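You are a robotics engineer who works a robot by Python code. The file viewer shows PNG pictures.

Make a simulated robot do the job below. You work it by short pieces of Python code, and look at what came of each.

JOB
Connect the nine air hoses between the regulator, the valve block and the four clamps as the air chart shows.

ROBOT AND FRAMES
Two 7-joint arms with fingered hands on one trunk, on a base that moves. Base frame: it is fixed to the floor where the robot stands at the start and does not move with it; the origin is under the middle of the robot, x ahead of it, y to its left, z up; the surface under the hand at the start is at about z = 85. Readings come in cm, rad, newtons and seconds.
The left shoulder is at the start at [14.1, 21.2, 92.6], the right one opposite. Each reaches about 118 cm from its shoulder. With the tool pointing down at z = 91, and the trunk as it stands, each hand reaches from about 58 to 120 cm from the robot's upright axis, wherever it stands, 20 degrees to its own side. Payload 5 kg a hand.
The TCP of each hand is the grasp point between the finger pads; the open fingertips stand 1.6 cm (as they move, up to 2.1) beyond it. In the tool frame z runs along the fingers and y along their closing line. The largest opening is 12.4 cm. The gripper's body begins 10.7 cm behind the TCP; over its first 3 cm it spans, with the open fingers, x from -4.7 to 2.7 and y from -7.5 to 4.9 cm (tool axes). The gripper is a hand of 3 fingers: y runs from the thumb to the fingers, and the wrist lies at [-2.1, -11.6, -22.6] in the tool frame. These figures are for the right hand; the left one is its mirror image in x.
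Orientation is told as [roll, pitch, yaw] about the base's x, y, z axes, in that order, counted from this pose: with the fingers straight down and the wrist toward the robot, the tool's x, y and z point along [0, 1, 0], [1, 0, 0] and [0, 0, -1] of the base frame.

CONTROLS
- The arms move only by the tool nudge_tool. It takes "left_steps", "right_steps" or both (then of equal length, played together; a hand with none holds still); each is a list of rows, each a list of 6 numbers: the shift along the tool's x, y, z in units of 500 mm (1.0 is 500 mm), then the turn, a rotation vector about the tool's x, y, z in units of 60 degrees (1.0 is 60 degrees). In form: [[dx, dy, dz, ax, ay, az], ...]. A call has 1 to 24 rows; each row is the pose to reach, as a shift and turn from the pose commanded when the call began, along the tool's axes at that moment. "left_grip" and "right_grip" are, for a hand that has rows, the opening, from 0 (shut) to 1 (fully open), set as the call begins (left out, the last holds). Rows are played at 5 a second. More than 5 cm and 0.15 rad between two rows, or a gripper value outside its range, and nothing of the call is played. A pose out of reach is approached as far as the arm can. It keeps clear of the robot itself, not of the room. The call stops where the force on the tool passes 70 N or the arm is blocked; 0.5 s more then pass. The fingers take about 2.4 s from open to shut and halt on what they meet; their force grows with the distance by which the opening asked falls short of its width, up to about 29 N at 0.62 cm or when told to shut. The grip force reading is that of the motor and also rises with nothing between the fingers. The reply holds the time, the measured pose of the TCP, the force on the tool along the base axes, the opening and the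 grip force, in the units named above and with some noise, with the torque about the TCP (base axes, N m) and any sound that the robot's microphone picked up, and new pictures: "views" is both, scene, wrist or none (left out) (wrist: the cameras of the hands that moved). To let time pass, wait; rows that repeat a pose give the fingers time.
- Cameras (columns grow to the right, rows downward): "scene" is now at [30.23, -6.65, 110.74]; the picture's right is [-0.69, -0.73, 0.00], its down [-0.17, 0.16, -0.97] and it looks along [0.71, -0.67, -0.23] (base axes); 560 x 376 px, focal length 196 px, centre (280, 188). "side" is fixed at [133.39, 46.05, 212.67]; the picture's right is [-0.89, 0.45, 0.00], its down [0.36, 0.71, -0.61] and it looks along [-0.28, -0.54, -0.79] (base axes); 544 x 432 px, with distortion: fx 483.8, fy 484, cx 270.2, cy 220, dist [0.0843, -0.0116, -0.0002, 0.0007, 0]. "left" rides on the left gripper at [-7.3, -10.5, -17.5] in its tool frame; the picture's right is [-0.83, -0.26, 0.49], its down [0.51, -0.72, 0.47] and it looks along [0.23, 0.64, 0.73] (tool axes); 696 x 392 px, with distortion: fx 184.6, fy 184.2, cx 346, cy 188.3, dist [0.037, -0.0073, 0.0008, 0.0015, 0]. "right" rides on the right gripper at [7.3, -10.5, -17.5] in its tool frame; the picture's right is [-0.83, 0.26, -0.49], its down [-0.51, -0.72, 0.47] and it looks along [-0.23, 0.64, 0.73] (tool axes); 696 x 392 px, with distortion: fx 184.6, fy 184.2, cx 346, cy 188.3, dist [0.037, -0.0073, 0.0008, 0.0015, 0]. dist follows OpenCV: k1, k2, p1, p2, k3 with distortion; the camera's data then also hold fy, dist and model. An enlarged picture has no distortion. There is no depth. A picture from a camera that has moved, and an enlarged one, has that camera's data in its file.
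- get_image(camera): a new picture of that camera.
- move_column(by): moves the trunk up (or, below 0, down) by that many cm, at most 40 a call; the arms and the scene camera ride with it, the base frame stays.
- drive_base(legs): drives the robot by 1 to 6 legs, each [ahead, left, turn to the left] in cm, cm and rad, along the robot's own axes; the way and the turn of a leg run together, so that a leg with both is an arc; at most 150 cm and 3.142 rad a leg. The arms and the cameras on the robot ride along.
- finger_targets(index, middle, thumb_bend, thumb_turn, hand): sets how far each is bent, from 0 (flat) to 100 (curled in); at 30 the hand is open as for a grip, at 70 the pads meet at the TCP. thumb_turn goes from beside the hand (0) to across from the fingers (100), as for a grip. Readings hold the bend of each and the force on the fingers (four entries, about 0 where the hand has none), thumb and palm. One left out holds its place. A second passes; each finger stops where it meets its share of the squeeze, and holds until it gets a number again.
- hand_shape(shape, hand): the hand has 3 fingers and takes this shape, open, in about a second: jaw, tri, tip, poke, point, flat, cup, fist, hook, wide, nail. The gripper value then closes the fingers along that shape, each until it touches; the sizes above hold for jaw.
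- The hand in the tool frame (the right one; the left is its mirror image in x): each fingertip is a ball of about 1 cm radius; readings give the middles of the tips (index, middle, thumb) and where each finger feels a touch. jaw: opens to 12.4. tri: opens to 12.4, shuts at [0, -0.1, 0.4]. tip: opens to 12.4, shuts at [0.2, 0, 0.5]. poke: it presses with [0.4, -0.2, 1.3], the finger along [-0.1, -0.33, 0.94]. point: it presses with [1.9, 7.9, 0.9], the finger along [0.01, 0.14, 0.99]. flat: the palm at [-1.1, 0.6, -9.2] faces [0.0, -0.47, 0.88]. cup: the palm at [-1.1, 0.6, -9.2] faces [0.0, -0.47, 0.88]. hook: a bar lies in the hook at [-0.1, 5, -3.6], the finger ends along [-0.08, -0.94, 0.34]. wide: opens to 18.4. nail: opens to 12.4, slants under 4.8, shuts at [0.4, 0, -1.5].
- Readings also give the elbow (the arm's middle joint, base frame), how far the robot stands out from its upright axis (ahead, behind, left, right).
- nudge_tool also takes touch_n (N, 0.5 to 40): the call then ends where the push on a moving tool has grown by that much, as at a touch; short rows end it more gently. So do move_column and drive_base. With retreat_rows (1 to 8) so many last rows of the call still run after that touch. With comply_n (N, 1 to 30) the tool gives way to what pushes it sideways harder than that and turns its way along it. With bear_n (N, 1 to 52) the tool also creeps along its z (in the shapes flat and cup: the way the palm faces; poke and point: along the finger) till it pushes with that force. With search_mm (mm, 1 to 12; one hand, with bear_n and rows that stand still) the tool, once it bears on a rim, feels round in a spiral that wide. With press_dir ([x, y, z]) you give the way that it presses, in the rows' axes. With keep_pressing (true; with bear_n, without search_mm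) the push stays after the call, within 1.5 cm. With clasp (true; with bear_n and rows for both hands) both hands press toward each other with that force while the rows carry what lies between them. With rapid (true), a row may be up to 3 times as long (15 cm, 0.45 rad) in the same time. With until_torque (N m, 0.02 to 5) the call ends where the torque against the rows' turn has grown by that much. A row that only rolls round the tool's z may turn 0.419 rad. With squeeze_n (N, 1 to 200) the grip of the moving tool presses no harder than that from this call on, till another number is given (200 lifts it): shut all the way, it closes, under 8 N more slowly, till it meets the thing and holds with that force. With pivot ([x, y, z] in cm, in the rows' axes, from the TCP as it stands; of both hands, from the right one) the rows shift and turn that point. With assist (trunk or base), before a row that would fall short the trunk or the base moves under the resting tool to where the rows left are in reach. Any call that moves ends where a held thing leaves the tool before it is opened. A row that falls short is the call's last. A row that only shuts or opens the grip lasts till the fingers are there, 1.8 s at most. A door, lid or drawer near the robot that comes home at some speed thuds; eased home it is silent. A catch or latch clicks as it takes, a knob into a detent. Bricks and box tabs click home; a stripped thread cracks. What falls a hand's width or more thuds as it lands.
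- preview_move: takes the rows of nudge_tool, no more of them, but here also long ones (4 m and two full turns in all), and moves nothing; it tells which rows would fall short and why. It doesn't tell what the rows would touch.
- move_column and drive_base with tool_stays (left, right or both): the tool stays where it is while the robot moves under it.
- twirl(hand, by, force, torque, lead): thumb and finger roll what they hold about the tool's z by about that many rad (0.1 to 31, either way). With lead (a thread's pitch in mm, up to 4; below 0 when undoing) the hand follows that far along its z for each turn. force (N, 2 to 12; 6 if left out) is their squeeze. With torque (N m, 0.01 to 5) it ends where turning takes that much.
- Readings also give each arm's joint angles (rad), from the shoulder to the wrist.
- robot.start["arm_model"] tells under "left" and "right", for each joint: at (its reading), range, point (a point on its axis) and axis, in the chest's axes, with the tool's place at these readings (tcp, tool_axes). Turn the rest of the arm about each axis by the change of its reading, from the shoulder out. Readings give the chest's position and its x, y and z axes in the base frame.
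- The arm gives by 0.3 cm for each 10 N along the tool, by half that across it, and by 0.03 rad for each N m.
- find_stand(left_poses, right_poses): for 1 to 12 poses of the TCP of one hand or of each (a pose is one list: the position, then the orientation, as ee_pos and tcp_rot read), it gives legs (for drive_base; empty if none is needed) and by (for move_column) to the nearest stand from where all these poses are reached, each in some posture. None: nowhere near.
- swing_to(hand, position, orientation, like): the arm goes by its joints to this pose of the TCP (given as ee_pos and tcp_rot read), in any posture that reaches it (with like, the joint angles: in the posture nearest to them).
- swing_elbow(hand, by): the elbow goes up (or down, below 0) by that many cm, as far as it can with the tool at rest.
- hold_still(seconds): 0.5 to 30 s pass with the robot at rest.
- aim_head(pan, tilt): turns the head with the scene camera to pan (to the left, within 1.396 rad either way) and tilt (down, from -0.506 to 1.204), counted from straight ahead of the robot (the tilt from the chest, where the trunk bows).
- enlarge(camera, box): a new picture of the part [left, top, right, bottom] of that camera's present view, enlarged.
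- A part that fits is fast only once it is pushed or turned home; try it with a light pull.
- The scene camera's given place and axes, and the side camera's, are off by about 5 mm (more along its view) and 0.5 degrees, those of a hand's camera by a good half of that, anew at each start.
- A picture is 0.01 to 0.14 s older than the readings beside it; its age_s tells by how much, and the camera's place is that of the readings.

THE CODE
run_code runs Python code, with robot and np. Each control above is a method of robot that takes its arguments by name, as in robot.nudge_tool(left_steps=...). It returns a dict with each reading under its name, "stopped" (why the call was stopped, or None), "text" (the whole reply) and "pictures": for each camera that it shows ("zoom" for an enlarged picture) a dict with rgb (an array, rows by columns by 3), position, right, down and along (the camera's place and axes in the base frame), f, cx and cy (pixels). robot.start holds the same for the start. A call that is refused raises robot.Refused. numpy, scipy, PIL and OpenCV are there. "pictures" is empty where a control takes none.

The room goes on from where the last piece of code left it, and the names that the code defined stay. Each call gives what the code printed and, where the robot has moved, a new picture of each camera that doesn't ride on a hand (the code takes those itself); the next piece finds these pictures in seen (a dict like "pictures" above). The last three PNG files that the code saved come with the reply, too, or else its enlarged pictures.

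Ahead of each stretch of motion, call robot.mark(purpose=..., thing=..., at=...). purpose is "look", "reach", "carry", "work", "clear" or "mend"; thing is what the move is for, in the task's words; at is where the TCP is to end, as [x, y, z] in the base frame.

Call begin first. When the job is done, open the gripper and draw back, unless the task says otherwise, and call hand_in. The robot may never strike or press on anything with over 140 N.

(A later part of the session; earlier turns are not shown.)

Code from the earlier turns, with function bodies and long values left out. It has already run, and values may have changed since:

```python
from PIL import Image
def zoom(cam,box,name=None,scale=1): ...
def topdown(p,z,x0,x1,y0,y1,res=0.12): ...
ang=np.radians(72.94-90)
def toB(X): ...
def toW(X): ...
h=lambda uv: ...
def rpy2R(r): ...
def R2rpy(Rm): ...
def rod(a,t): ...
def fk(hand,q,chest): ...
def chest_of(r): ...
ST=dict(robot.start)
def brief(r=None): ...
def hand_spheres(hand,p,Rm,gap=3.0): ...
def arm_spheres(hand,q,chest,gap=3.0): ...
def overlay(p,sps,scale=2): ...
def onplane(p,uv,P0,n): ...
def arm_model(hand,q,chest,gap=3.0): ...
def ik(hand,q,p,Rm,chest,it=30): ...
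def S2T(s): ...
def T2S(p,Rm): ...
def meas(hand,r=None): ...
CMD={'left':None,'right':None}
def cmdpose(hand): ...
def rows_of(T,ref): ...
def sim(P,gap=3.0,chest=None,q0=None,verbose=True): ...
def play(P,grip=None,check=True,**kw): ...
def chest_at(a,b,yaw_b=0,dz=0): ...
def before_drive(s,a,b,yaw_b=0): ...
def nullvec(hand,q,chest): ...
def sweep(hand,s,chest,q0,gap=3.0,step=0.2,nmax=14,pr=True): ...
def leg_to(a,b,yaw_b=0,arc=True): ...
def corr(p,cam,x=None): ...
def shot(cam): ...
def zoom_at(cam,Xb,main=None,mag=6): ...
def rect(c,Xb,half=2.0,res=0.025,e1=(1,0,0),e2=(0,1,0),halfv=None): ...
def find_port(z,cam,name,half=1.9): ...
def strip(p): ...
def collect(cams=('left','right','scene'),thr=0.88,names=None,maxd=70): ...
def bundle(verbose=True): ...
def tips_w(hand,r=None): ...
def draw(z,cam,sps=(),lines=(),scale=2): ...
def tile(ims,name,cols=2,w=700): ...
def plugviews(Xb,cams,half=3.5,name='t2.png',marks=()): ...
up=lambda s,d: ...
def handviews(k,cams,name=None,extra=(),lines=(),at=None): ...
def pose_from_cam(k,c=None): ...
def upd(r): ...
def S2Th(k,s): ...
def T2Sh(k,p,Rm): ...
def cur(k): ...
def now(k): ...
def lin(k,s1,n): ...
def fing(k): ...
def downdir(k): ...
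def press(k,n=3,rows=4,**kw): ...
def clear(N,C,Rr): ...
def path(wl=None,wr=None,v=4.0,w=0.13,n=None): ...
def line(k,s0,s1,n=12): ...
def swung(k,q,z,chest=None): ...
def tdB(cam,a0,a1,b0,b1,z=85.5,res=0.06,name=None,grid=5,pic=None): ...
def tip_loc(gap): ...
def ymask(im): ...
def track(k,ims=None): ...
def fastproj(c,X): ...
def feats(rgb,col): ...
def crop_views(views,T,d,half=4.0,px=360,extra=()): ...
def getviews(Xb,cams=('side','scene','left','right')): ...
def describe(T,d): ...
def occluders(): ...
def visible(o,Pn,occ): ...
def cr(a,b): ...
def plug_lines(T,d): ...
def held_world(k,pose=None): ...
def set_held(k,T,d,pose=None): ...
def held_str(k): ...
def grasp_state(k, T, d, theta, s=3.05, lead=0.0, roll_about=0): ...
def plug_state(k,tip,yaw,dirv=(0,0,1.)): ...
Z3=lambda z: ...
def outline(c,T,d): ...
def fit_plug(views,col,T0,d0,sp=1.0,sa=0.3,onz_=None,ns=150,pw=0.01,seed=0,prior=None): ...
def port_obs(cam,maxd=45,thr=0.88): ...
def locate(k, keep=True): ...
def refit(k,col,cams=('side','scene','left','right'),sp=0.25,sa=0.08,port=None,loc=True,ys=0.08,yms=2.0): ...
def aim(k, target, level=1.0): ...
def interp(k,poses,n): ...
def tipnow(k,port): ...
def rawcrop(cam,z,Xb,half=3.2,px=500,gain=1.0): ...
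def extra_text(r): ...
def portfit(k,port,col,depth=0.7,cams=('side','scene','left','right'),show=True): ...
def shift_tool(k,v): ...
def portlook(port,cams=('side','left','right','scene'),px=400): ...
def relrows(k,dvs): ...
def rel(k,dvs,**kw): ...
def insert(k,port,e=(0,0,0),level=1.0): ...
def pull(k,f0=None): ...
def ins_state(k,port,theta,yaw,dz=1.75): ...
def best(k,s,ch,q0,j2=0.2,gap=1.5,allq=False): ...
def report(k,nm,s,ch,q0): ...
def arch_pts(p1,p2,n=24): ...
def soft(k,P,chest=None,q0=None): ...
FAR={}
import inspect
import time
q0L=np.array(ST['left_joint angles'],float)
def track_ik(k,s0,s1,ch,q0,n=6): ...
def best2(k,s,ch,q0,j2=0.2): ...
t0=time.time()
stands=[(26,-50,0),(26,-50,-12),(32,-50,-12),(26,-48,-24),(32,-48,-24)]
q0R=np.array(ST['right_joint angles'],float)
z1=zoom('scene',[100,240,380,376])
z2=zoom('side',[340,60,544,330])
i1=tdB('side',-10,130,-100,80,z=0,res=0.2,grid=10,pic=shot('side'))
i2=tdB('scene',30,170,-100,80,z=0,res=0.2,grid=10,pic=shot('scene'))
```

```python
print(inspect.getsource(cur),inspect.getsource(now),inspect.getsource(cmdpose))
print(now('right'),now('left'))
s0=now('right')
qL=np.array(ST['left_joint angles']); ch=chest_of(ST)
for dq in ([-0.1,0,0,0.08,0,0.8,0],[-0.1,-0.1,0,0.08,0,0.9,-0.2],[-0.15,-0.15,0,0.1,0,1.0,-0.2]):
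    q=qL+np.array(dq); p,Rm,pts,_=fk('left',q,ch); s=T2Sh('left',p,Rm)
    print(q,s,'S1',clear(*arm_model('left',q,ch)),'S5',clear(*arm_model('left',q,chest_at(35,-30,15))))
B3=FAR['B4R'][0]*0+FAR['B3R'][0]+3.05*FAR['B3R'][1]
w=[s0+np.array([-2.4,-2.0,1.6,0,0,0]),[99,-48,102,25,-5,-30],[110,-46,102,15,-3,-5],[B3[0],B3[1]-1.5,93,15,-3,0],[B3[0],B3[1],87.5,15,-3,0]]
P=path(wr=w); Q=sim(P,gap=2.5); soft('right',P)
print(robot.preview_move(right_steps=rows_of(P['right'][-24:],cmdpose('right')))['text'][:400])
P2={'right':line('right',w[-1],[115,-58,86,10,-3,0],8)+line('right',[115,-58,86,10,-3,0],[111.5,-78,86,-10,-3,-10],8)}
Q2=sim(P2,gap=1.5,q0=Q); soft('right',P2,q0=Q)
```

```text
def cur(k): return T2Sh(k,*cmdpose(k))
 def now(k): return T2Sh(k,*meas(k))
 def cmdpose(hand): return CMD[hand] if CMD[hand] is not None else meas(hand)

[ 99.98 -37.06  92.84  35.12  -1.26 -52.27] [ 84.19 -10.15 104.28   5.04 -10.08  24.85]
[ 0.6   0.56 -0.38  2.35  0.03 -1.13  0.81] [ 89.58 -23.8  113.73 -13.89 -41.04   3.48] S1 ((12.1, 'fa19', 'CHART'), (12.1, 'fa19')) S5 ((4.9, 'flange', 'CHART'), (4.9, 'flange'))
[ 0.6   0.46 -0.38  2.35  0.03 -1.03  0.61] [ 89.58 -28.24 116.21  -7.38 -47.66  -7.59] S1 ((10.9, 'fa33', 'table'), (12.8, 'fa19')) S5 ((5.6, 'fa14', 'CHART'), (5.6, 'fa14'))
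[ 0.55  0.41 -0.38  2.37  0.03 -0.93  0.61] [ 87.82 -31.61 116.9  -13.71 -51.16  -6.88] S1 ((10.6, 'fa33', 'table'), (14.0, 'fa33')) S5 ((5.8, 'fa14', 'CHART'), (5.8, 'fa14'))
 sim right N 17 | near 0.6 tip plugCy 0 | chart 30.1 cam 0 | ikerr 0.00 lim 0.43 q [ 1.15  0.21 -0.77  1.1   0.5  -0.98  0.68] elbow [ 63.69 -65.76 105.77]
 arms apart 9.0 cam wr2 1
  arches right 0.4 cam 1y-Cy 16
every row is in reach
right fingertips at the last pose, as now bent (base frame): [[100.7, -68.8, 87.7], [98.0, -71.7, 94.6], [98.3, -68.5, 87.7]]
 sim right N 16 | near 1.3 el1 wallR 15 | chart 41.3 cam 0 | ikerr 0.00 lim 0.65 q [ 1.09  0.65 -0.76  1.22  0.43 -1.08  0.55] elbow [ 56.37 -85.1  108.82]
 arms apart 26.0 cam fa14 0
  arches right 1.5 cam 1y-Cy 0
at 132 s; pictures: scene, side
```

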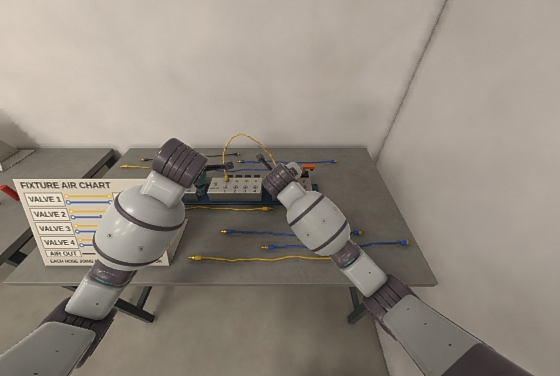

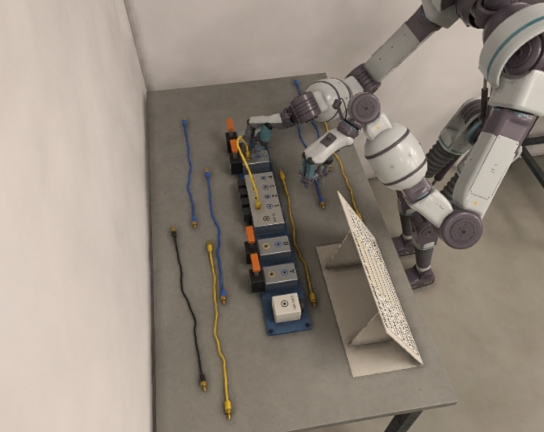

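```python
robot.mark(purpose='clear',thing='yellow hose plug at clamp C',at=toW([99,-48,102]).tolist())
r=upd(robot.nudge_tool(right_steps=[[0]*6],right_grip=0.22)); CMD['right']=None; brief()
s0=now('right')
w=[s0+np.array([-2.4,-2.0,1.6,0,0,0]),[99,-48,102,25,-5,-30],[110,-46,102,15,-3,-5],[B3[0],B3[1]-1.5,93,15,-3,0],[B3[0],B3[1],87.6,15,-3,0]]
P=path(wr=w,v=3.6); Q=sim(P,gap=2.7); n1=7
r=play({'right':P['right']},grip={'right':0.24}) if False else None
print(len(P['right']),[np.round(T2Sh('right',*x)[:3],1).tolist() for x in P['right'][:8]])
robot.mark(purpose='reach',thing='blue hose behind the fixture',at=P['right'][-1][0].tolist())
r=play(P); brief()
ims=handviews('right',('side','right'),at=B3); ims+=portlook('Cy',cams=('side',),px=500)
tile(ims,'v.png',cols=3,w=600)
```

```text
t 134.6 stopped None base [10.06, -41.55, -0.297] chest [11.75, -42.05, 134.54] bow 15.4
  left tcpB [ 84.02  -9.94 104.76] F [0.0, 0.5, -1.1] gap 2.53 grip 0.1 elbowB [45.49  8.43 98.08] q [ 0.7   0.56 -0.38  2.27  0.03 -1.93  0.81]
  right tcpB [ 99.62 -37.48  93.08] F [0.5, -0.1, -1.1] gap 2.99 grip 0.1 elbowB [ 50.99 -65.74  94.13] q [ 0.78  0.21 -0.69  1.77 -0.22 -1.51  1.77]
 sim right N 18 | near 0.8 tip plugCy 0 | chart 30.1 cam 0 | ikerr 0.00 lim 0.44 q [ 1.15  0.22 -0.77  1.1   0.51 -0.98  0.67] elbow [ 63.64 -65.65 105.85]
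 arms apart 9.2 cam wr2 1
18 [[99.5, -37.3, 93.0], [98.2, -38.1, 93.6], [97.6, -39.5, 94.7], [97.7, -42.0, 96.9], [98.1, -45.1, 99.5], [98.6, -47.4, 101.5], [99.3, -48.0, 102.0], [101.6, -47.7, 102.0]]
t 138.7 stopped None base [10.06, -41.55, -0.297] chest [11.66, -42.12, 134.62] bow 15.3
  left tcpB [ 84.03  -9.95 104.78] F [-0.6, -0.5, 0.2] gap 2.53 grip 0.0 elbowB [45.02  8.68 97.97] q [ 0.69  0.56 -0.38  2.27  0.03 -1.93  0.81]
  right tcpB [115.25 -36.47  88.11] F [-0.5, 0.3, -0.9] gap 2.98 grip 0.0 elbowB [ 63.78 -65.65 105.69] q [ 1.14  0.21 -0.77  1.1   0.5  -0.97  0.68]
at 139 s; pictures: scene, side, v.png
```

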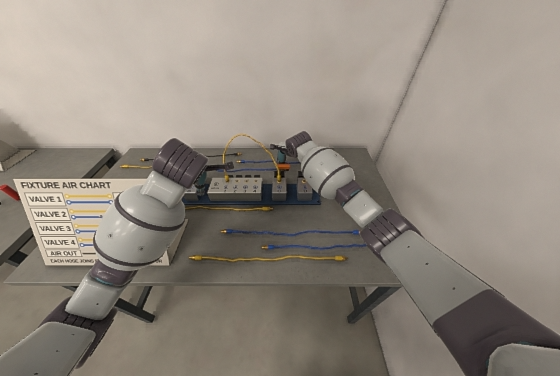

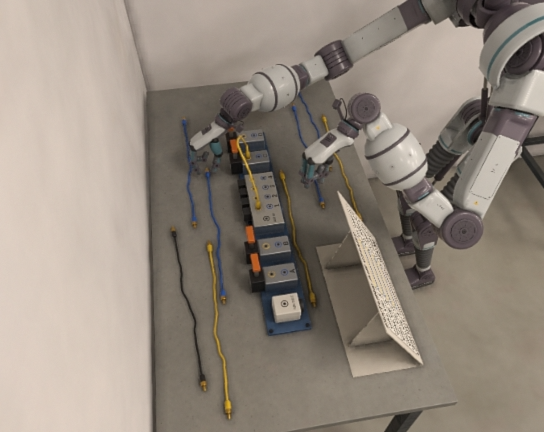

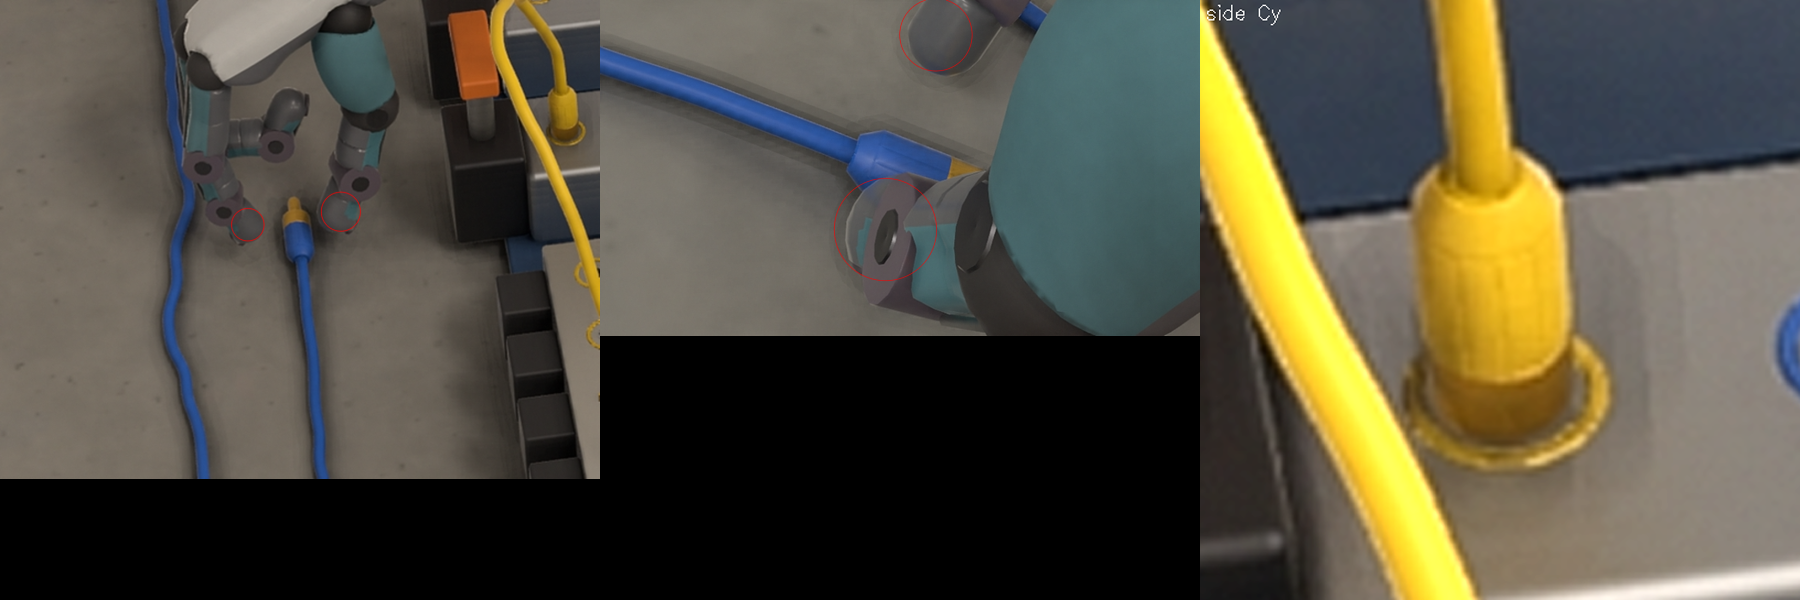

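```python
s=[B3[0],-34.2,86.6,15,-3,0]
robot.mark(purpose='reach',thing='blue hose behind the fixture',at=S2Th('right',s)[0].tolist())
r=play({'right':lin('right',s,3)},grip={'right':0.17})
r=press('right',n=2.5,rows=4,right_grip=0,squeeze_n=8); brief(); fing('right'); print(now('right'))
ims=handviews('right',('side','right')); tile(ims,'v.png',cols=2,w=700)
```

```text
t 141.6 stopped None base [10.05, -41.55, -0.297] chest [11.63, -42.11, 134.62] bow 15.3
  left tcpB [ 84.    -9.93 104.76] F [0.5, 0.0, -0.5] gap 2.53 grip 0.1 elbowB [45.49  8.51 98.07] q [ 0.69  0.56 -0.38  2.27  0.03 -1.93  0.81]
  right tcpB [115.26 -34.29  87.21] F [0.2, 0.8, 1.7] gap 0.0 grip 8.1 elbowB [ 63.88 -63.63 105.6 ] q [ 1.15  0.17 -0.78  1.06  0.47 -0.95  0.69]
right S [115.19 -33.92  86.79  15.13  -3.5    0.16] gap 0.0 grip 8.1 tips [0.48, 0.68, 0.6] [0.05, -0.76, 0.55] ff 0.1 0.1 touch None F [0.04, 0.61, 0.96]
[115.19 -33.92  86.79  15.13  -3.5    0.16]
at 143 s; pictures: scene, side, v.png
```

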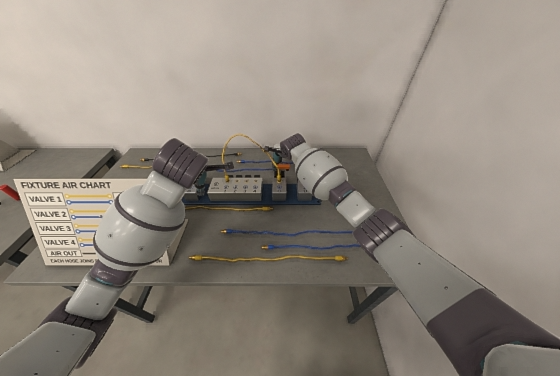

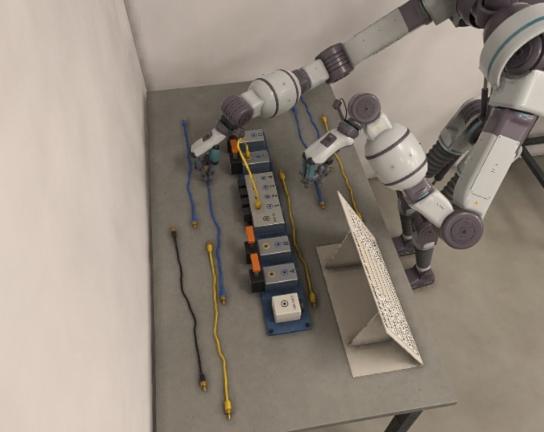

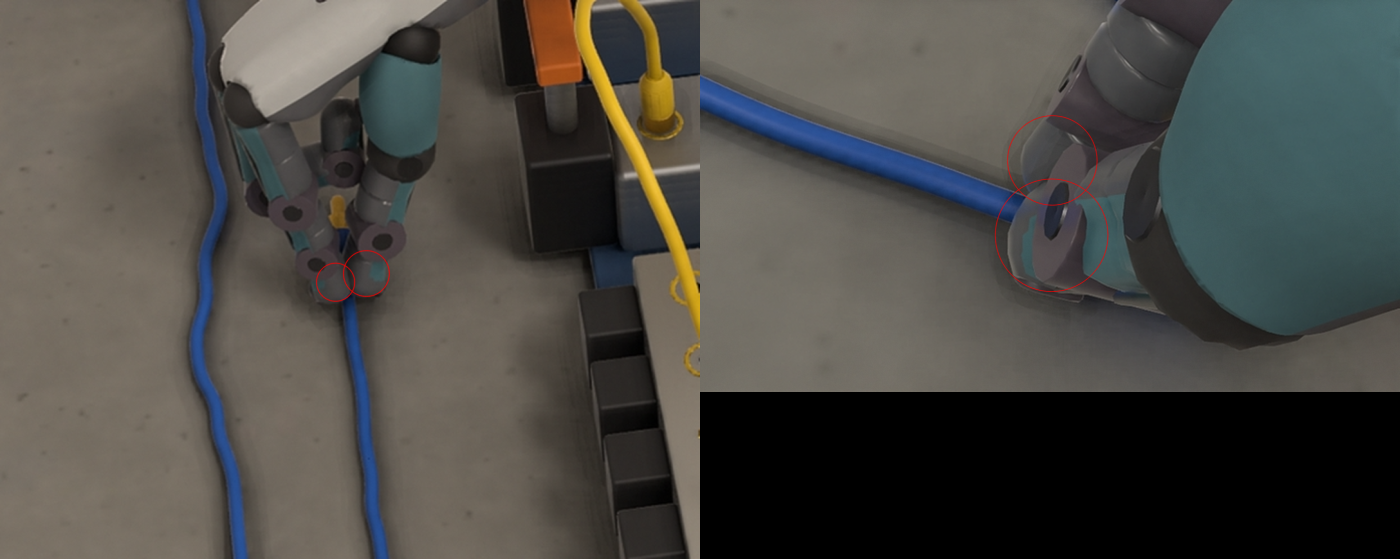

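```python
s0=now('right'); z=s0[2]
P=path(wr=[[115.0,-56,z,8,-3,0],[111.3,-75.5,z,-14,-3,-8]],v=3.0); Q=sim(P,gap=0.5)
robot.mark(purpose='carry',thing='blue hose, slid to the free corner',at=P['right'][-1][0].tolist())
r=play(P,bear_n=2.5,press_dir=downdir('right')); brief(); fing('right'); print(extra_text(r))
ims=handviews('right',('side','right')); ims.append(tdB('side',100,136,-88,20,res=0.1)); tile(ims,'v.png',cols=2,w=800)
```

```text
sim right N 15 | near 1.3 palm3 armC 0 | chart 37.8 cam 0 | ikerr 0.00 lim 0.59 q [ 1.1   0.63 -0.79  1.25  0.37 -1.13  0.55] elbow [ 57.   -83.95 108.89]
 arms apart 23.3 cam fa14 0
t 147.1 stopped None base [10.06, -41.55, -0.297] chest [11.67, -42.11, 134.61] bow 15.3
  left tcpB [ 84.03  -9.92 104.77] F [0.1, -0.8, 0.6] gap 2.53 grip 0.0 elbowB [45.49  8.51 98.07] q [ 0.69  0.56 -0.38  2.27  0.03 -1.93  0.81]
  right tcpB [111.47 -75.44  88.11] F [0.4, 0.4, -0.3] gap 0.0 grip 8.1 elbowB [ 56.8  -83.42 107.91] q [ 1.08  0.61 -0.73  1.25  0.35 -1.15  0.51]
right S [111.41 -75.3   87.56 -13.58  -2.86  -8.04] gap 0.0 grip 8.1 tips [0.35, 0.81, 0.66] [-0.08, -0.86, 0.35] ff 0.0 0.0 touch None F [0.4, 0.4, -0.3]
at 149 s; pictures: scene, side, v.png
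```

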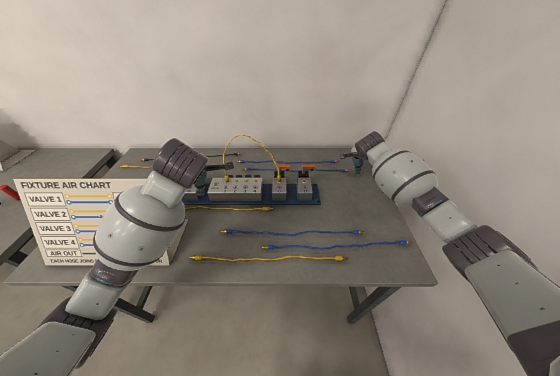

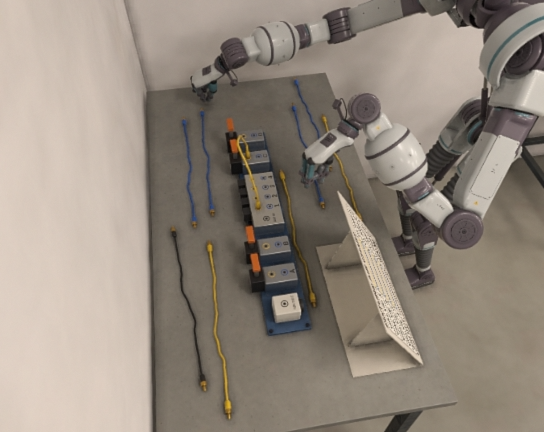

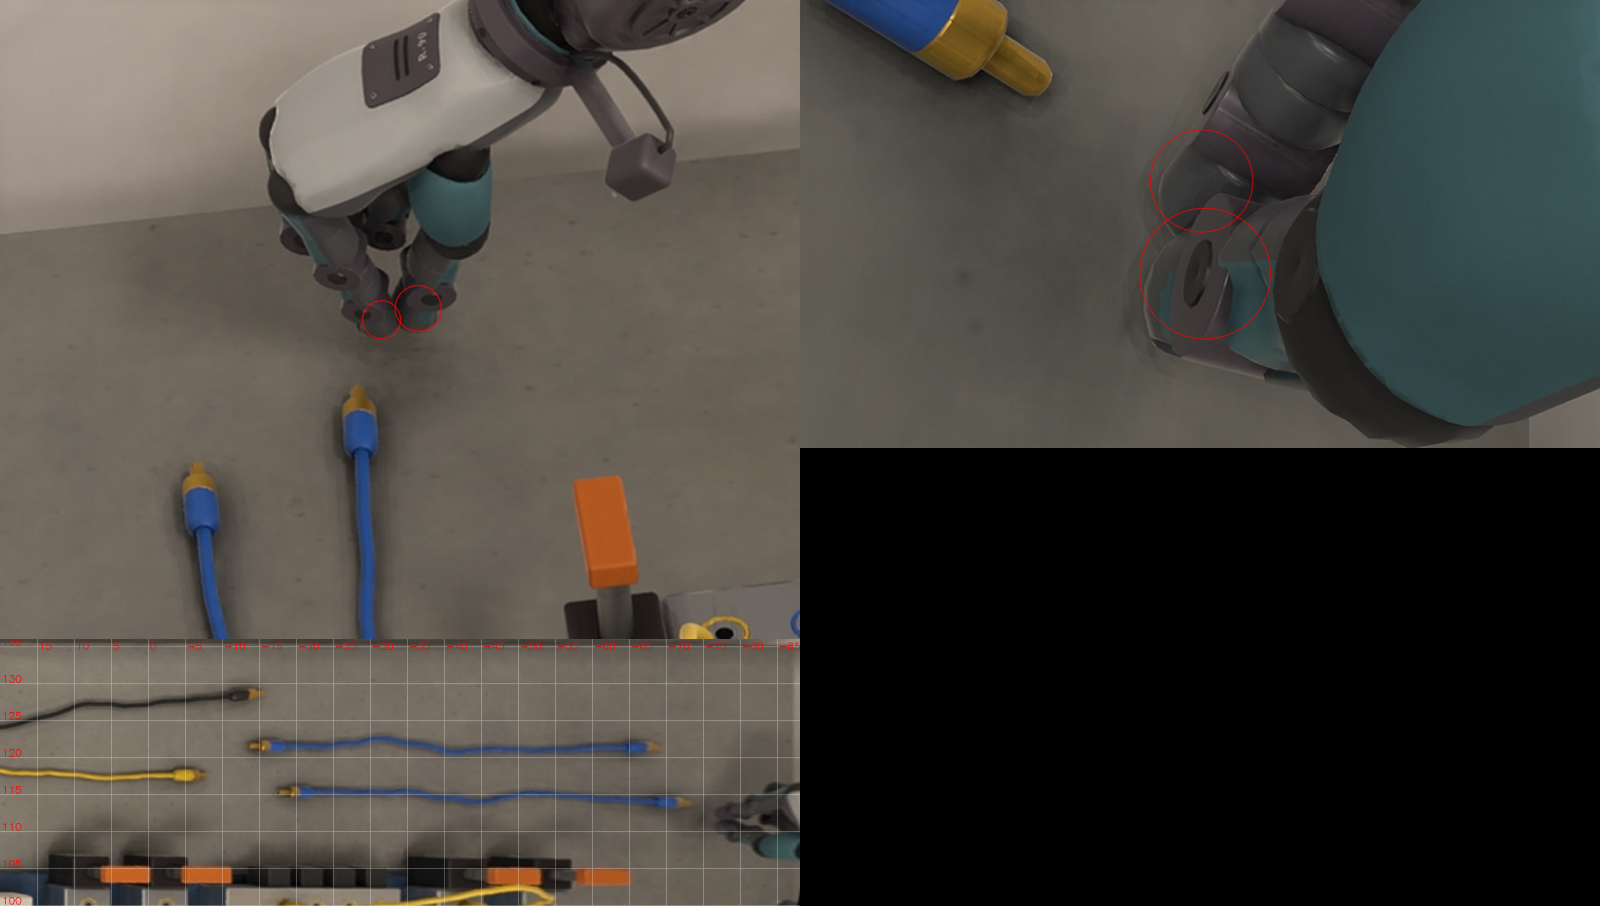

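```python
P=path(wl=[[86.5,-11,110,0,-28,20],[89,-15,116,-6,-45,12]],wr=[[110.5,-74,93,-10,-3,-8],[104,-66,100,0,-3,-15]])
Q=sim(P,gap=2.5)
S5=(34,-30,15); ch5=chest_at(*S5)
for u in (0.33,0.66,1):
    ch=chest_at(21.8+(S5[0]-21.8)*u,-36.7+(S5[1]+36.7)*u,S5[2]*u)
    print(u,[clear(*arm_model(k,Q[k],ch)) for k in Q])
sR=T2Sh('right',*fk('right',Q['right'],ch5)[:2]); print(sR,T2Sh('left',*fk('left',Q['left'],ch5)[:2]))
Y4=FAR['Y4R'][0]+5.3*FAR['Y4R'][1]; K=FAR['KR'][0]+5.3*FAR['KR'][1]
def seq(k,s0,ws,ch,Q,n=8,gap=1.5):
    for s1 in ws:
        P_={k:line(k,s0,s1,n)}; Q1=sim(P_,gap=gap,chest=ch,q0=Q); soft(k,P_,chest=ch,q0=Q); Q=Q1; s0=s1
    return Q
Q2=seq('right',sR,[[119,-6,98,0,-3,-10],[Y4[0],Y4[1],86.8,0,-3,-10],[118,-40,86.8,0,-3,-10],[118,-76,86.8,-5,-3,-10],[120,-66,98,0,-3,-5],[127,-14,97,0,-3,0],[K[0],K[1],86.8,0,-3,0],[128,-50,86.8,0,-3,0],[128,-75,86.8,-15,-3,0],[128,-77,86.3,-58,-3,0]],ch5,Q)
```

```text
sim left N 8 | near 8.1 mprox CHART 0 | chart 8.1 mprox 0 | ikerr 0.00 lim 0.11 q [ 0.6   0.66 -0.39  2.4  -0.17 -1.28  0.9 ] elbow [41.11 12.76 98.78]
 sim right N 8 | near 0.6 el1 wallR 5 | chart 55.8 cam 7 | ikerr 0.00 lim 0.55 q [ 1.03  0.66 -0.6   1.67  0.45 -1.46  0.77] elbow [ 54.7  -85.59 107.85]
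 arms apart 36.1 cam cam 7
0.33 [((8.9, 'tMCP', 'CHART'), (8.9, 'tMCP')), ((4.3, 'ttip', 'armD'), (49.4, 'cam'))]
0.66 [((5.4, 'tMCP', 'CHART'), (5.4, 'tMCP')), ((7.1, 'tdist', 'armD'), (43.9, 'cam'))]
1 [((6.0, 'tMCP', 'CHART'), (6.0, 'tMCP')), ((11.3, 'PIP', 'wallB'), (39.5, 'cam'))]
[120.95 -37.03 100.    -0.    -3.    -0.04] [ 93.3    8.37 116.    -6.   -45.    26.96]
 sim right N 8 | near 9.6 tMCP armB 7 | chart 18.4 fa14 7 | ikerr 0.00 lim 0.39 q [ 1.22  0.12 -0.83  1.29  0.11 -1.62  1.1 ] elbow [ 82.95 -42.   108.52]
 arms apart 11.3 DIP wr2 7
  arches right -4.7 fa14 1y-Cy 5
 sim right N 8 | near 3.5 flange armB 7 | chart 14.8 fa14 7 | ikerr 0.00 lim 0.41 q [ 1.15  0.05 -0.89  1.14  0.03 -1.46  1.19] elbow [ 80.07 -39.1  105.39]
 arms apart 9.7 tip wr2 4
  arches right -4.8 fa14 1y-Cy 4
 sim right N 8 | near 3.7 flange armC 6 | chart 18.2 fa14 0 | ikerr 0.00 lim 0.52 q [ 0.87  0.69 -0.67  1.66  0.29 -1.36  1.03] elbow [ 73.7  -70.97 104.01]
 arms apart 13.2 ttip wr2 0
  arches right -4.7 fa14 1y-Cy 3
 sim right N 8 | near -1.6 el1 wallR 7 | chart 42.5 cam 0 | ikerr 0.00 lim 0.68 q [ 0.62  1.16 -0.5   1.53  0.66 -0.95  0.77] elbow [ 64.13 -88.68 116.  ]
 arms apart 40.9 cam wr2 0
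  arches right 4.3 wr2 1y-Cy 0
 sim right N 8 | near -1.6 el1 wallR 0 | chart 62.2 cam 7 | ikerr 0.00 lim 0.87 q [ 0.8   1.13 -0.48  1.65  0.77 -1.13  0.7 ] elbow [ 67.63 -86.9  116.67]
 arms apart 53.4 cam ua2 7
  arches right 24.7 cam 1y-Cy 7
 sim right N 8 | near 3.2 el1 wallR 0 | chart 29.3 fa14 7 | ikerr 0.00 lim 0.60 q [ 1.27  0.27 -0.84  1.2   0.3  -1.37  0.88] elbow [ 85.1  -48.6  110.98]
 arms apart 22.7 tip cam 7
  arches right -3.6 fa19 1y-Cy 7
 sim right N 8 | near 3.9 imid table 7 | chart 26.1 fa14 7 | ikerr 0.00 lim 0.55 q [ 1.25  0.15 -0.88  0.95  0.23 -1.17  0.93] elbow [ 83.69 -43.25 109.36]
 arms apart 22.6 tip cam 0
  arches right -6.1 fa19 1y-Cy 3
 sim right N 8 | near 2.8 fa19 armC 2 | chart 29.7 fa14 0 | ikerr 0.00 lim 0.65 q [ 1.    0.77 -0.7   1.34  0.57 -1.04  0.67] elbow [ 76.35 -73.46 109.14]
 arms apart 26.7 tip cam 0
  arches right -6.0 fa19 1y-Cy 0
 sim right N 8 | near 3.8 imid table 5 | chart 55.7 cam 0 | ikerr 0.00 lim 0.98 q [ 0.96  0.99 -0.71  1.22  0.62 -0.92  0.43] elbow [ 72.57 -81.71 114.16]
 arms apart 47.5 cam ua2 0
  arches right 16.0 cam 1y-Cy 0
 sim right N 8 | near 1.9 imid table 7 | chart 58.5 ua2 7 | ikerr 0.00 lim 0.77 q [ 1.04  0.84 -0.96  1.16 -0.09 -1.24  0.51] elbow [ 76.36 -75.45 111.23]
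 arms apart 47.7 cam ua2 7
  arches right 20.5 wr2 1y-Cy 7
at 149 s; pictures: none, as the robot has not moved
```

```python
P=path(wl=[[86.5,-11,110,0,-28,20],[90,-15,116,-6,-45,12]],wr=[[111,-72,93,-16,-3,-5],[106,-61,100,-12,-3,-5]])
Q=sim(P,gap=2.5)
for u in (0.15,0.33,0.66,1):
    ch=chest_at(21.8+(S5[0]-21.8)*u,-36.7+(S5[1]+36.7)*u,S5[2]*u)
    print(u,[clear(*arm_model(k,Q[k],ch)) for k in Q])
sR=T2Sh('right',*fk('right',Q['right'],ch5)[:2]); print(sR)
for y1,y2 in ((-10,-10),(-10,5),(0,10)):
    print('---',y1,y2)
    Q2=seq('right',sR,[[119,-6,98,0,-3,y1],[Y4[0],Y4[1],86.8,0,-3,y1],[118,-45,86.8,-5,-3,y2],[118,-62,86.8,-22,-3,y2],[118,-75.5,86.6,-38,-3,y2]],ch5,Q)
```

```text
sim left N 8 | near 8.1 mprox CHART 0 | chart 8.1 mprox 0 | ikerr 0.00 lim 0.11 q [ 0.62  0.66 -0.39  2.37 -0.17 -1.27  0.9 ] elbow [41.73 12.48 98.84]
 sim right N 8 | near 2.9 el1 wallR 1 | chart 49.2 cam 7 | ikerr 0.00 lim 0.50 q [ 1.13  0.57 -0.74  1.61  0.36 -1.5   0.61] elbow [ 58.93 -81.55 108.97]
 arms apart 31.2 cam cam 7
0.15 [((11.9, 'fa14', 'CHART'), (11.9, 'fa14')), ((4.3, 'ttip', 'armD'), (46.2, 'cam'))]
0.33 [((9.1, 'tMCP', 'CHART'), (9.1, 'tMCP')), ((3.9, 'ttip', 'armD'), (42.9, 'cam'))]
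0.66 [((6.0, 'tMCP', 'CHART'), (6.0, 'tMCP')), ((8.1, 'tIP', 'armC'), (37.7, 'cam'))]
1 [((6.5, 'thenar', 'CHART'), (6.5, 'thenar')), ((10.9, 'PIP', 'wallB'), (33.8, 'cam'))]
[121.59 -31.68 100.   -12.    -3.     9.96]
--- -10 -10
 sim right N 8 | near 9.6 tMCP armB 7 | chart 18.2 fa14 7 | ikerr 0.00 lim 0.39 q [ 1.21  0.11 -0.81  1.29  0.08 -1.62  1.08] elbow [ 82.59 -41.62 108.08]
 arms apart 11.0 DIP wr2 7
  arches right -4.7 fa19 1y-Cy 5
 sim right N 8 | near 3.5 flange armB 7 | chart 14.6 fa14 7 | ikerr 0.00 lim 0.41 q [ 1.14  0.04 -0.87  1.14  0.01 -1.46  1.18] elbow [ 79.69 -38.8  105.03]
 arms apart 9.4 tip wr2 3
  arches right -4.7 fa14 1y-Cy 4
 sim right N 8 | near 3.8 fa19 plugCy 3 | chart 18.3 fa14 0 | ikerr 0.00 lim 0.50 q [ 0.85  0.73 -0.65  1.66  0.28 -1.39  0.96] elbow [ 72.91 -72.87 104.64]
 arms apart 13.1 ttip wr2 0
  arches right -4.7 fa14 1y-Cy 3
 sim right N 8 | near 3.4 cam armD 7 | chart 43.3 cam 0 | ikerr 0.00 lim 0.60 q [ 0.83  0.91 -0.68  1.62  0.26 -1.41  0.81] elbow [ 70.94 -79.66 109.22]
 arms apart 40.8 cam wr2 0
  arches right 4.6 wr2 1y-Cy 0
 sim right N 8 | near 1.4 cam armD 5 | chart 54.1 wr2 0 | ikerr 0.00 lim 0.60 q [ 0.83  1.   -0.74  1.52  0.16 -1.39  0.7 ] elbow [ 69.71 -82.83 112.07]
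 arms apart 50.0 cam wr2 0
  arches right 11.5 cam 1y-Cy 0
--- -10 5
 sim right N 8 | near 9.6 tMCP armB 7 | chart 18.2 fa14 7 | ikerr 0.00 lim 0.39 q [ 1.21  0.11 -0.81  1.29  0.08 -1.62  1.08] elbow [ 82.59 -41.62 108.08]
 arms apart 11.0 DIP wr2 7
  arches right -4.7 fa19 1y-Cy 5
 sim right N 8 | near 3.5 flange armB 7 | chart 14.6 fa14 7 | ikerr 0.00 lim 0.41 q [ 1.14  0.04 -0.87  1.14  0.01 -1.46  1.18] elbow [ 79.69 -38.8  105.03]
 arms apart 9.4 tip wr2 3
  arches right -4.7 fa14 1y-Cy 4
 sim right N 8 | near 3.9 fa14 plugCy 3 | chart 18.7 fa14 0 | ikerr 0.00 lim 0.54 q [ 0.85  0.8  -0.67  1.67  0.43 -1.2   0.75] elbow [ 72.28 -75.76 106.49]
 arms apart 13.4 ttip wr2 0
  arches right -4.3 fa14 1y-Cy 2
 sim right N 8 | near 2.6 cam armD 7 | chart 44.3 cam 0 | ikerr 0.00 lim 0.80 q [ 0.8   1.   -0.69  1.66  0.36 -1.19  0.65] elbow [ 69.16 -82.78 111.35]
 arms apart 42.3 cam cam 0
  arches right 3.4 cam 1y-Cy 0
 sim right N 8 | near 0.6 cam armD 3 | chart 55.0 cam 0 | ikerr 0.00 lim 0.82 q [ 0.76  1.1  -0.73  1.6   0.21 -1.16  0.6 ] elbow [ 66.97 -86.2  114.4 ]
 arms apart 51.7 cam wr2 0
  arches right 12.3 cam 1y-Cy 0
--- 0 10
 sim right N 8 | near 9.8 tMCP armB 7 | chart 19.9 fa14 7 | ikerr 0.00 lim 0.46 q [ 1.2   0.15 -0.81  1.34  0.17 -1.53  0.95] elbow [ 82.76 -43.71 107.78]
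 arms apart 10.8 tip cam 7
  arches right -4.9 fa19 1y-Cy 6
 sim right N 8 | near 3.7 flange armB 7 | chart 16.4 fa14 7 | ikerr 0.00 lim 0.49 q [ 1.13  0.09 -0.87  1.18  0.08 -1.36  1.03] elbow [ 79.89 -40.96 104.56]
 arms apart 10.5 tip cam 1
  arches right -5.8 fa14 1y-Cy 3
 sim right N 8 | near 3.8 fa19 plugCy 2 | chart 19.8 wr2 0 | ikerr 0.00 lim 0.59 q [ 0.84  0.82 -0.67  1.67  0.49 -1.15  0.66] elbow [ 72.07 -76.45 106.94]
 arms apart 14.8 ttip cam 0
  arches right -4.9 fa14 1y-Cy 2
 sim right N 8 | near 2.6 cam armD 7 | chart 45.0 cam 0 | ikerr 0.00 lim 0.83 q [ 0.78  1.02 -0.68  1.67  0.39 -1.12  0.58] elbow [ 68.55 -83.61 111.89]
 arms apart 42.7 cam cam 0
  arches right 3.7 cam 1y-Cy 0
 sim right N 8 | near 0.1 el1 wallR 7 | chart 55.6 cam 0 | ikerr 0.00 lim 0.84 q [ 0.72  1.13 -0.72  1.62  0.22 -1.07  0.55] elbow [ 66.04 -87.13 115.07]
 arms apart 52.5 cam wr2 0
  arches right 13.2 cam 1y-Cy 0
at 149 s; pictures: none, as the robot has not moved
```

```python
robot.mark(purpose='clear',thing='blue hose behind the fixture',at=P['right'][-1][0].tolist())
r=play(P,grip={'right':0.2}); brief()
robot.mark(purpose='reach',thing='yellow hose behind the fixture',at=toW(Y4+Z3(1)).tolist())
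r=upd(robot.drive_base(legs=[leg_to(*S5)])); CMD['left']=CMD['right']=None; brief(); print(extra_text(r))
x,y,th=ST['robot x, y, heading']; print(toB(np.array([x,y,0])),np.degrees(th-ang))
print(now('right'),now('left'))
```

```text
t 151.9 stopped None base [10.06, -41.55, -0.297] chest [11.73, -42.15, 134.62] bow 15.4
  left tcpB [ 89.65 -15.25 116.51] F [-0.1, -0.3, -1.1] gap 2.53 grip 0.1 elbowB [42.15 12.06 98.71] q [ 0.63  0.65 -0.4   2.38 -0.17 -1.29  0.89]
  right tcpB [106.01 -61.25 100.38] F [0.2, -0.4, 0.0] gap 2.38 grip 0.1 elbowB [ 59.31 -81.38 108.83] q [ 1.13  0.56 -0.73  1.6   0.35 -1.51  0.6 ]
t 153.8 stopped None base [23.93, -38.49, -0.037] chest [25.62, -38.67, 134.55] bow 15.4
  left tcpB [ 94.17   8.61 116.57] F [-0.2, 0.1, -0.5] gap 2.53 grip 0.2 elbowB [41.19 22.68 98.65] q [ 0.62  0.65 -0.4   2.38 -0.17 -1.28  0.89]
  right tcpB [121.92 -31.73 100.5 ] F [-0.2, -0.9, -0.7] gap 2.38 grip 0.0 elbowB [ 81.79 -63.2  108.35] q [ 1.13  0.56 -0.73  1.6   0.35 -1.51  0.6 ]

[ 34.17 -29.78   0.  ] 14.940056158015956
[121.83 -31.61  99.95 -12.49  -2.81   9.78] [ 94.54   8.47 116.17  -5.79 -45.09  26.8 ]
at 154 s; pictures: scene, side
```

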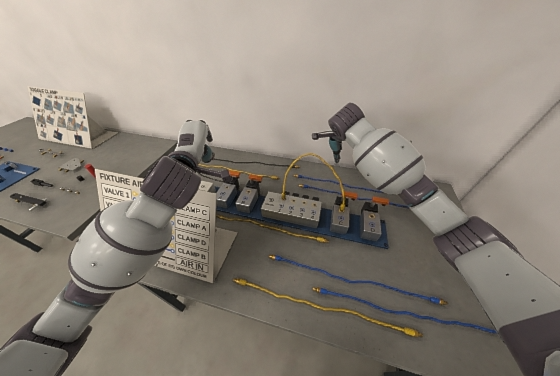

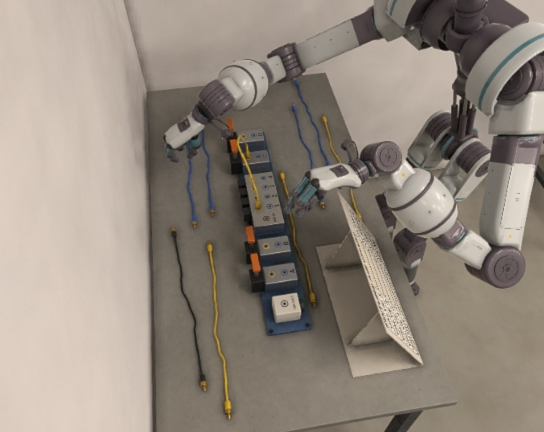

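```python
P=path(wr=[[120.5,-14,102,-4,-3,-4],[118,-3.2,96,0,-3,-10],[Y4[0],Y4[1],87.2,0,-3,-10]],v=3.8); Q=sim(P,gap=2.4); soft('right',P)
robot.mark(purpose='reach',thing='yellow hose behind the fixture',at=P['right'][-1][0].tolist())
r=play(P); brief(); fing('right')
ims=handviews('right',('side','right')); tile(ims,'v.png',cols=2,w=700)
```

```text
sim right N 12 | near 3.9 flange armB 11 | chart 14.6 fa14 10 | ikerr 0.00 lim 0.35 q [ 1.14  0.05 -0.87  1.15  0.01 -1.47  1.17] elbow [ 79.91 -38.89 104.94]
 arms apart 7.5 tip wr2 8
  arches right -4.4 fa14 1y-Cy 11
t 156.8 stopped None base [23.93, -38.49, -0.037] chest [25.64, -38.63, 134.51] bow 15.5
  left tcpB [ 94.16   8.56 116.49] F [-0.5, 0.0, 0.3] gap 2.53 grip 0.0 elbowB [41.03 22.52 98.76] q [ 0.63  0.65 -0.4   2.38 -0.17 -1.28  0.89]
  right tcpB [117.82  -2.51  87.36] F [0.0, -0.6, 0.2] gap 2.38 grip 0.1 elbowB [ 80.25 -38.65 105.05] q [ 1.15  0.04 -0.87  1.14  0.01 -1.47  1.17]
right S [117.79  -2.25  86.85  -0.17  -2.92 -10.1 ] gap 2.38 grip 0.1 tips [0.23, 2.22, 0.55] [0.06, -2.31, 0.47] ff 0.0 0.0 touch None F [0.0, -0.6, 0.2]
at 157 s; pictures: scene, side, v.png
```

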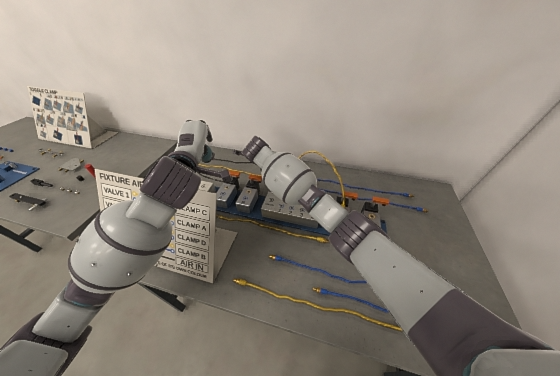

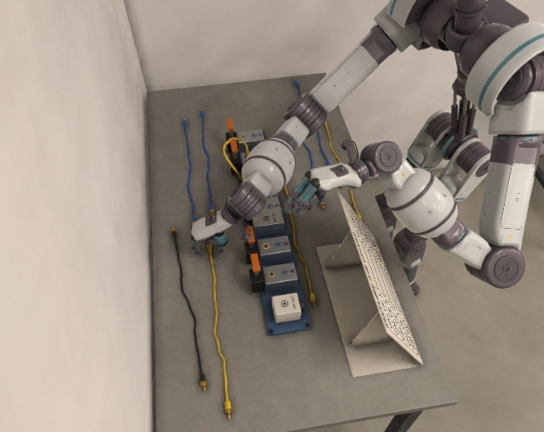

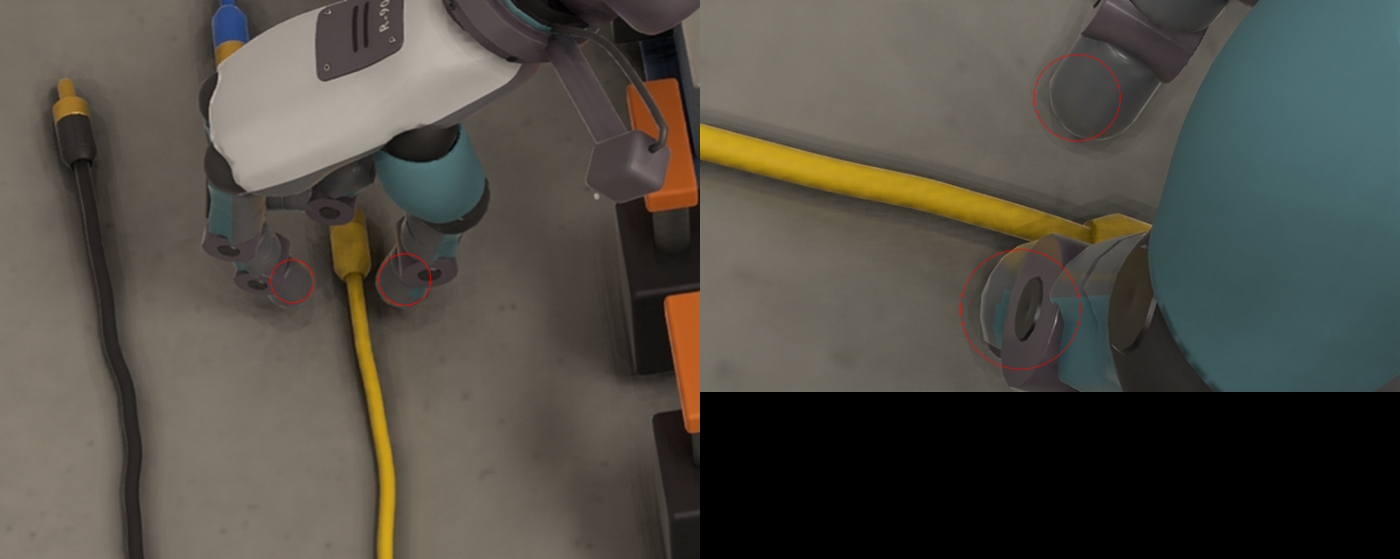

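```python
robot.mark(purpose='reach',thing='yellow hose behind the fixture',at=ST['right_ee_pos'])
r=press('right',n=3,rows=4,right_grip=0,squeeze_n=8); brief(); fing('right')
ims=handviews('right',('side','right')); tile(ims,'v.png',cols=2,w=700)
s0=now('right'); z=s0[2]
P=path(wr=[[118,-20,z,0,-3,-12],[118.0,-45,z,-4,-3,-15],[118,-62,z-0.05,-19,-3,-15],[118,-75.5,z-0.15,-33,-3,-15]],v=3.2); Q=sim(P,gap=0.5)
```

```text
t 159.0 stopped None base [23.93, -38.49, -0.037] chest [25.65, -38.64, 134.5] bow 15.5
  left tcpB [ 94.17   8.55 116.48] F [1.0, 0.9, 0.1] gap 2.53 grip 0.0 elbowB [41.03 22.52 98.76] q [ 0.63  0.65 -0.4   2.38 -0.17 -1.28  0.89]
  right tcpB [117.95  -2.5   87.35] F [0.1, -0.2, 1.7] gap 0.0 grip 8.5 elbowB [ 79.72 -38.76 105.11] q [ 1.14  0.04 -0.87  1.14  0.01 -1.46  1.18]
right S [117.92  -2.24  86.84  -0.17  -2.92 -10.1 ] gap 0.0 grip 8.5 tips [0.47, 0.4, 0.47] [-0.02, -1.05, 0.39] ff 0.0 0.0 touch None F [-0.11, 0.1, 0.16]
 sim right N 24 | near 3.2 imid table 22 | chart 15.3 fa14 0 | ikerr 0.00 lim 0.46 q [ 0.82  1.   -0.69  1.51  0.21 -1.41  0.75] elbow [ 69.71 -82.64 111.76]
 arms apart 9.9 ttip wr2 0
at 161 s; pictures: scene, side, v.png
```

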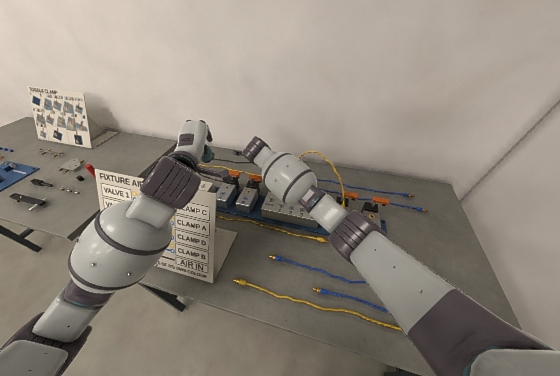

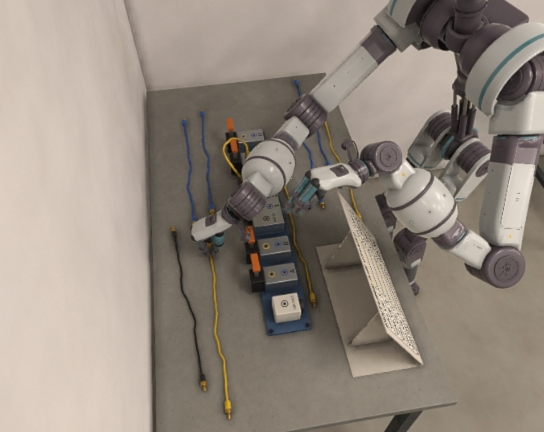

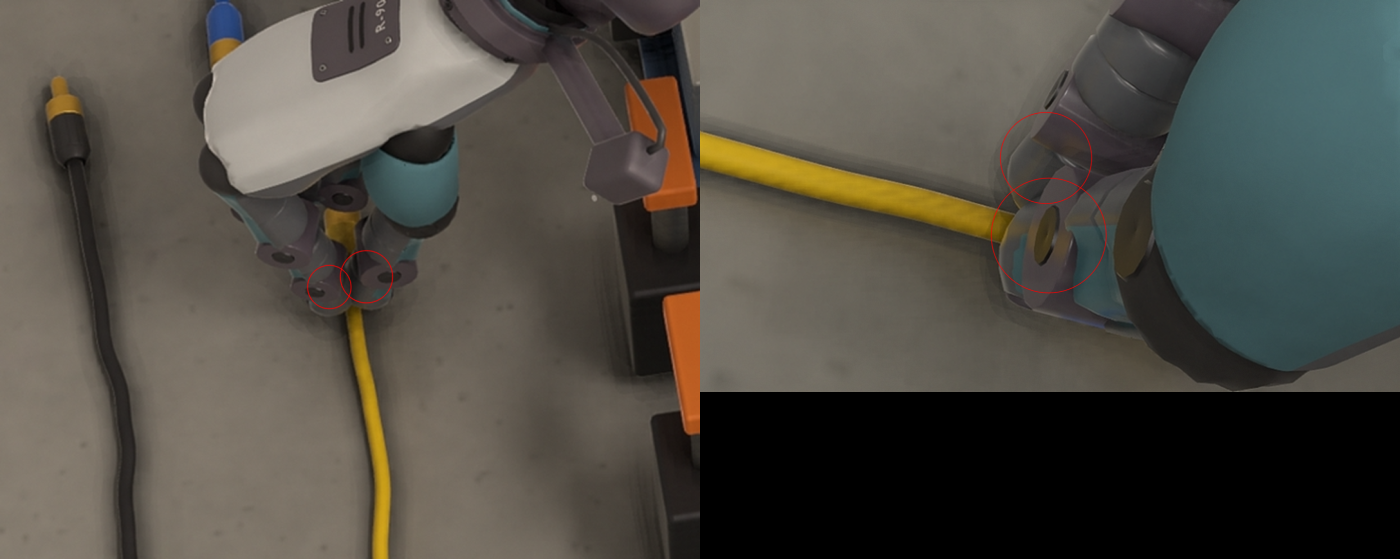

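```python
P=path(wr=[[118,-14,z-0.15,0,-3,-11],[118.0,-45,z-0.25,-4,-3,-15],[118,-62,z-0.35,-19,-3,-15],[118,-75.5,z-0.55,-33,-3,-15]],v=3.3); print(len(P['right']))
robot.mark(purpose='carry',thing='yellow hose, slid to the free corner',at=P['right'][-1][0].tolist())
r=play(P); brief(); fing('right'); print(extra_text(r))
ims=handviews('right',('side','right')); ims.append(tdB('side',100,136,-88,20,res=0.1)); ims+=portlook('Cy',cams=('side',),px=400)+portlook('1y',cams=('side',),px=400); tile(ims,'v.png',cols=3,w=620)
```

```text
24
t 166.3 stopped None base [23.93, -38.49, -0.037] chest [25.58, -38.44, 134.54] bow 15.4
  left tcpB [ 94.19   8.8  116.44] F [0.8, 0.3, -0.1] gap 2.53 grip 0.0 elbowB [41.21 22.79 98.71] q [ 0.62  0.65 -0.4   2.37 -0.18 -1.28  0.89]
  right tcpB [118.1  -75.55  86.94] F [0.5, 2.4, 6.6] gap 0.0 grip 5.3 elbowB [ 69.64 -82.61 111.53] q [ 0.81  0.99 -0.68  1.5   0.21 -1.39  0.75]
right S [118.02 -75.59  86.38 -32.77  -3.04 -14.8 ] gap 0.0 grip 5.3 tips [0.39, 0.64, 0.53] [-0.07, -0.8, 0.44] ff 0.0 0.0 touch None F [0.5, 2.4, 6.6]
at 168 s; pictures: scene, side, v.png
```

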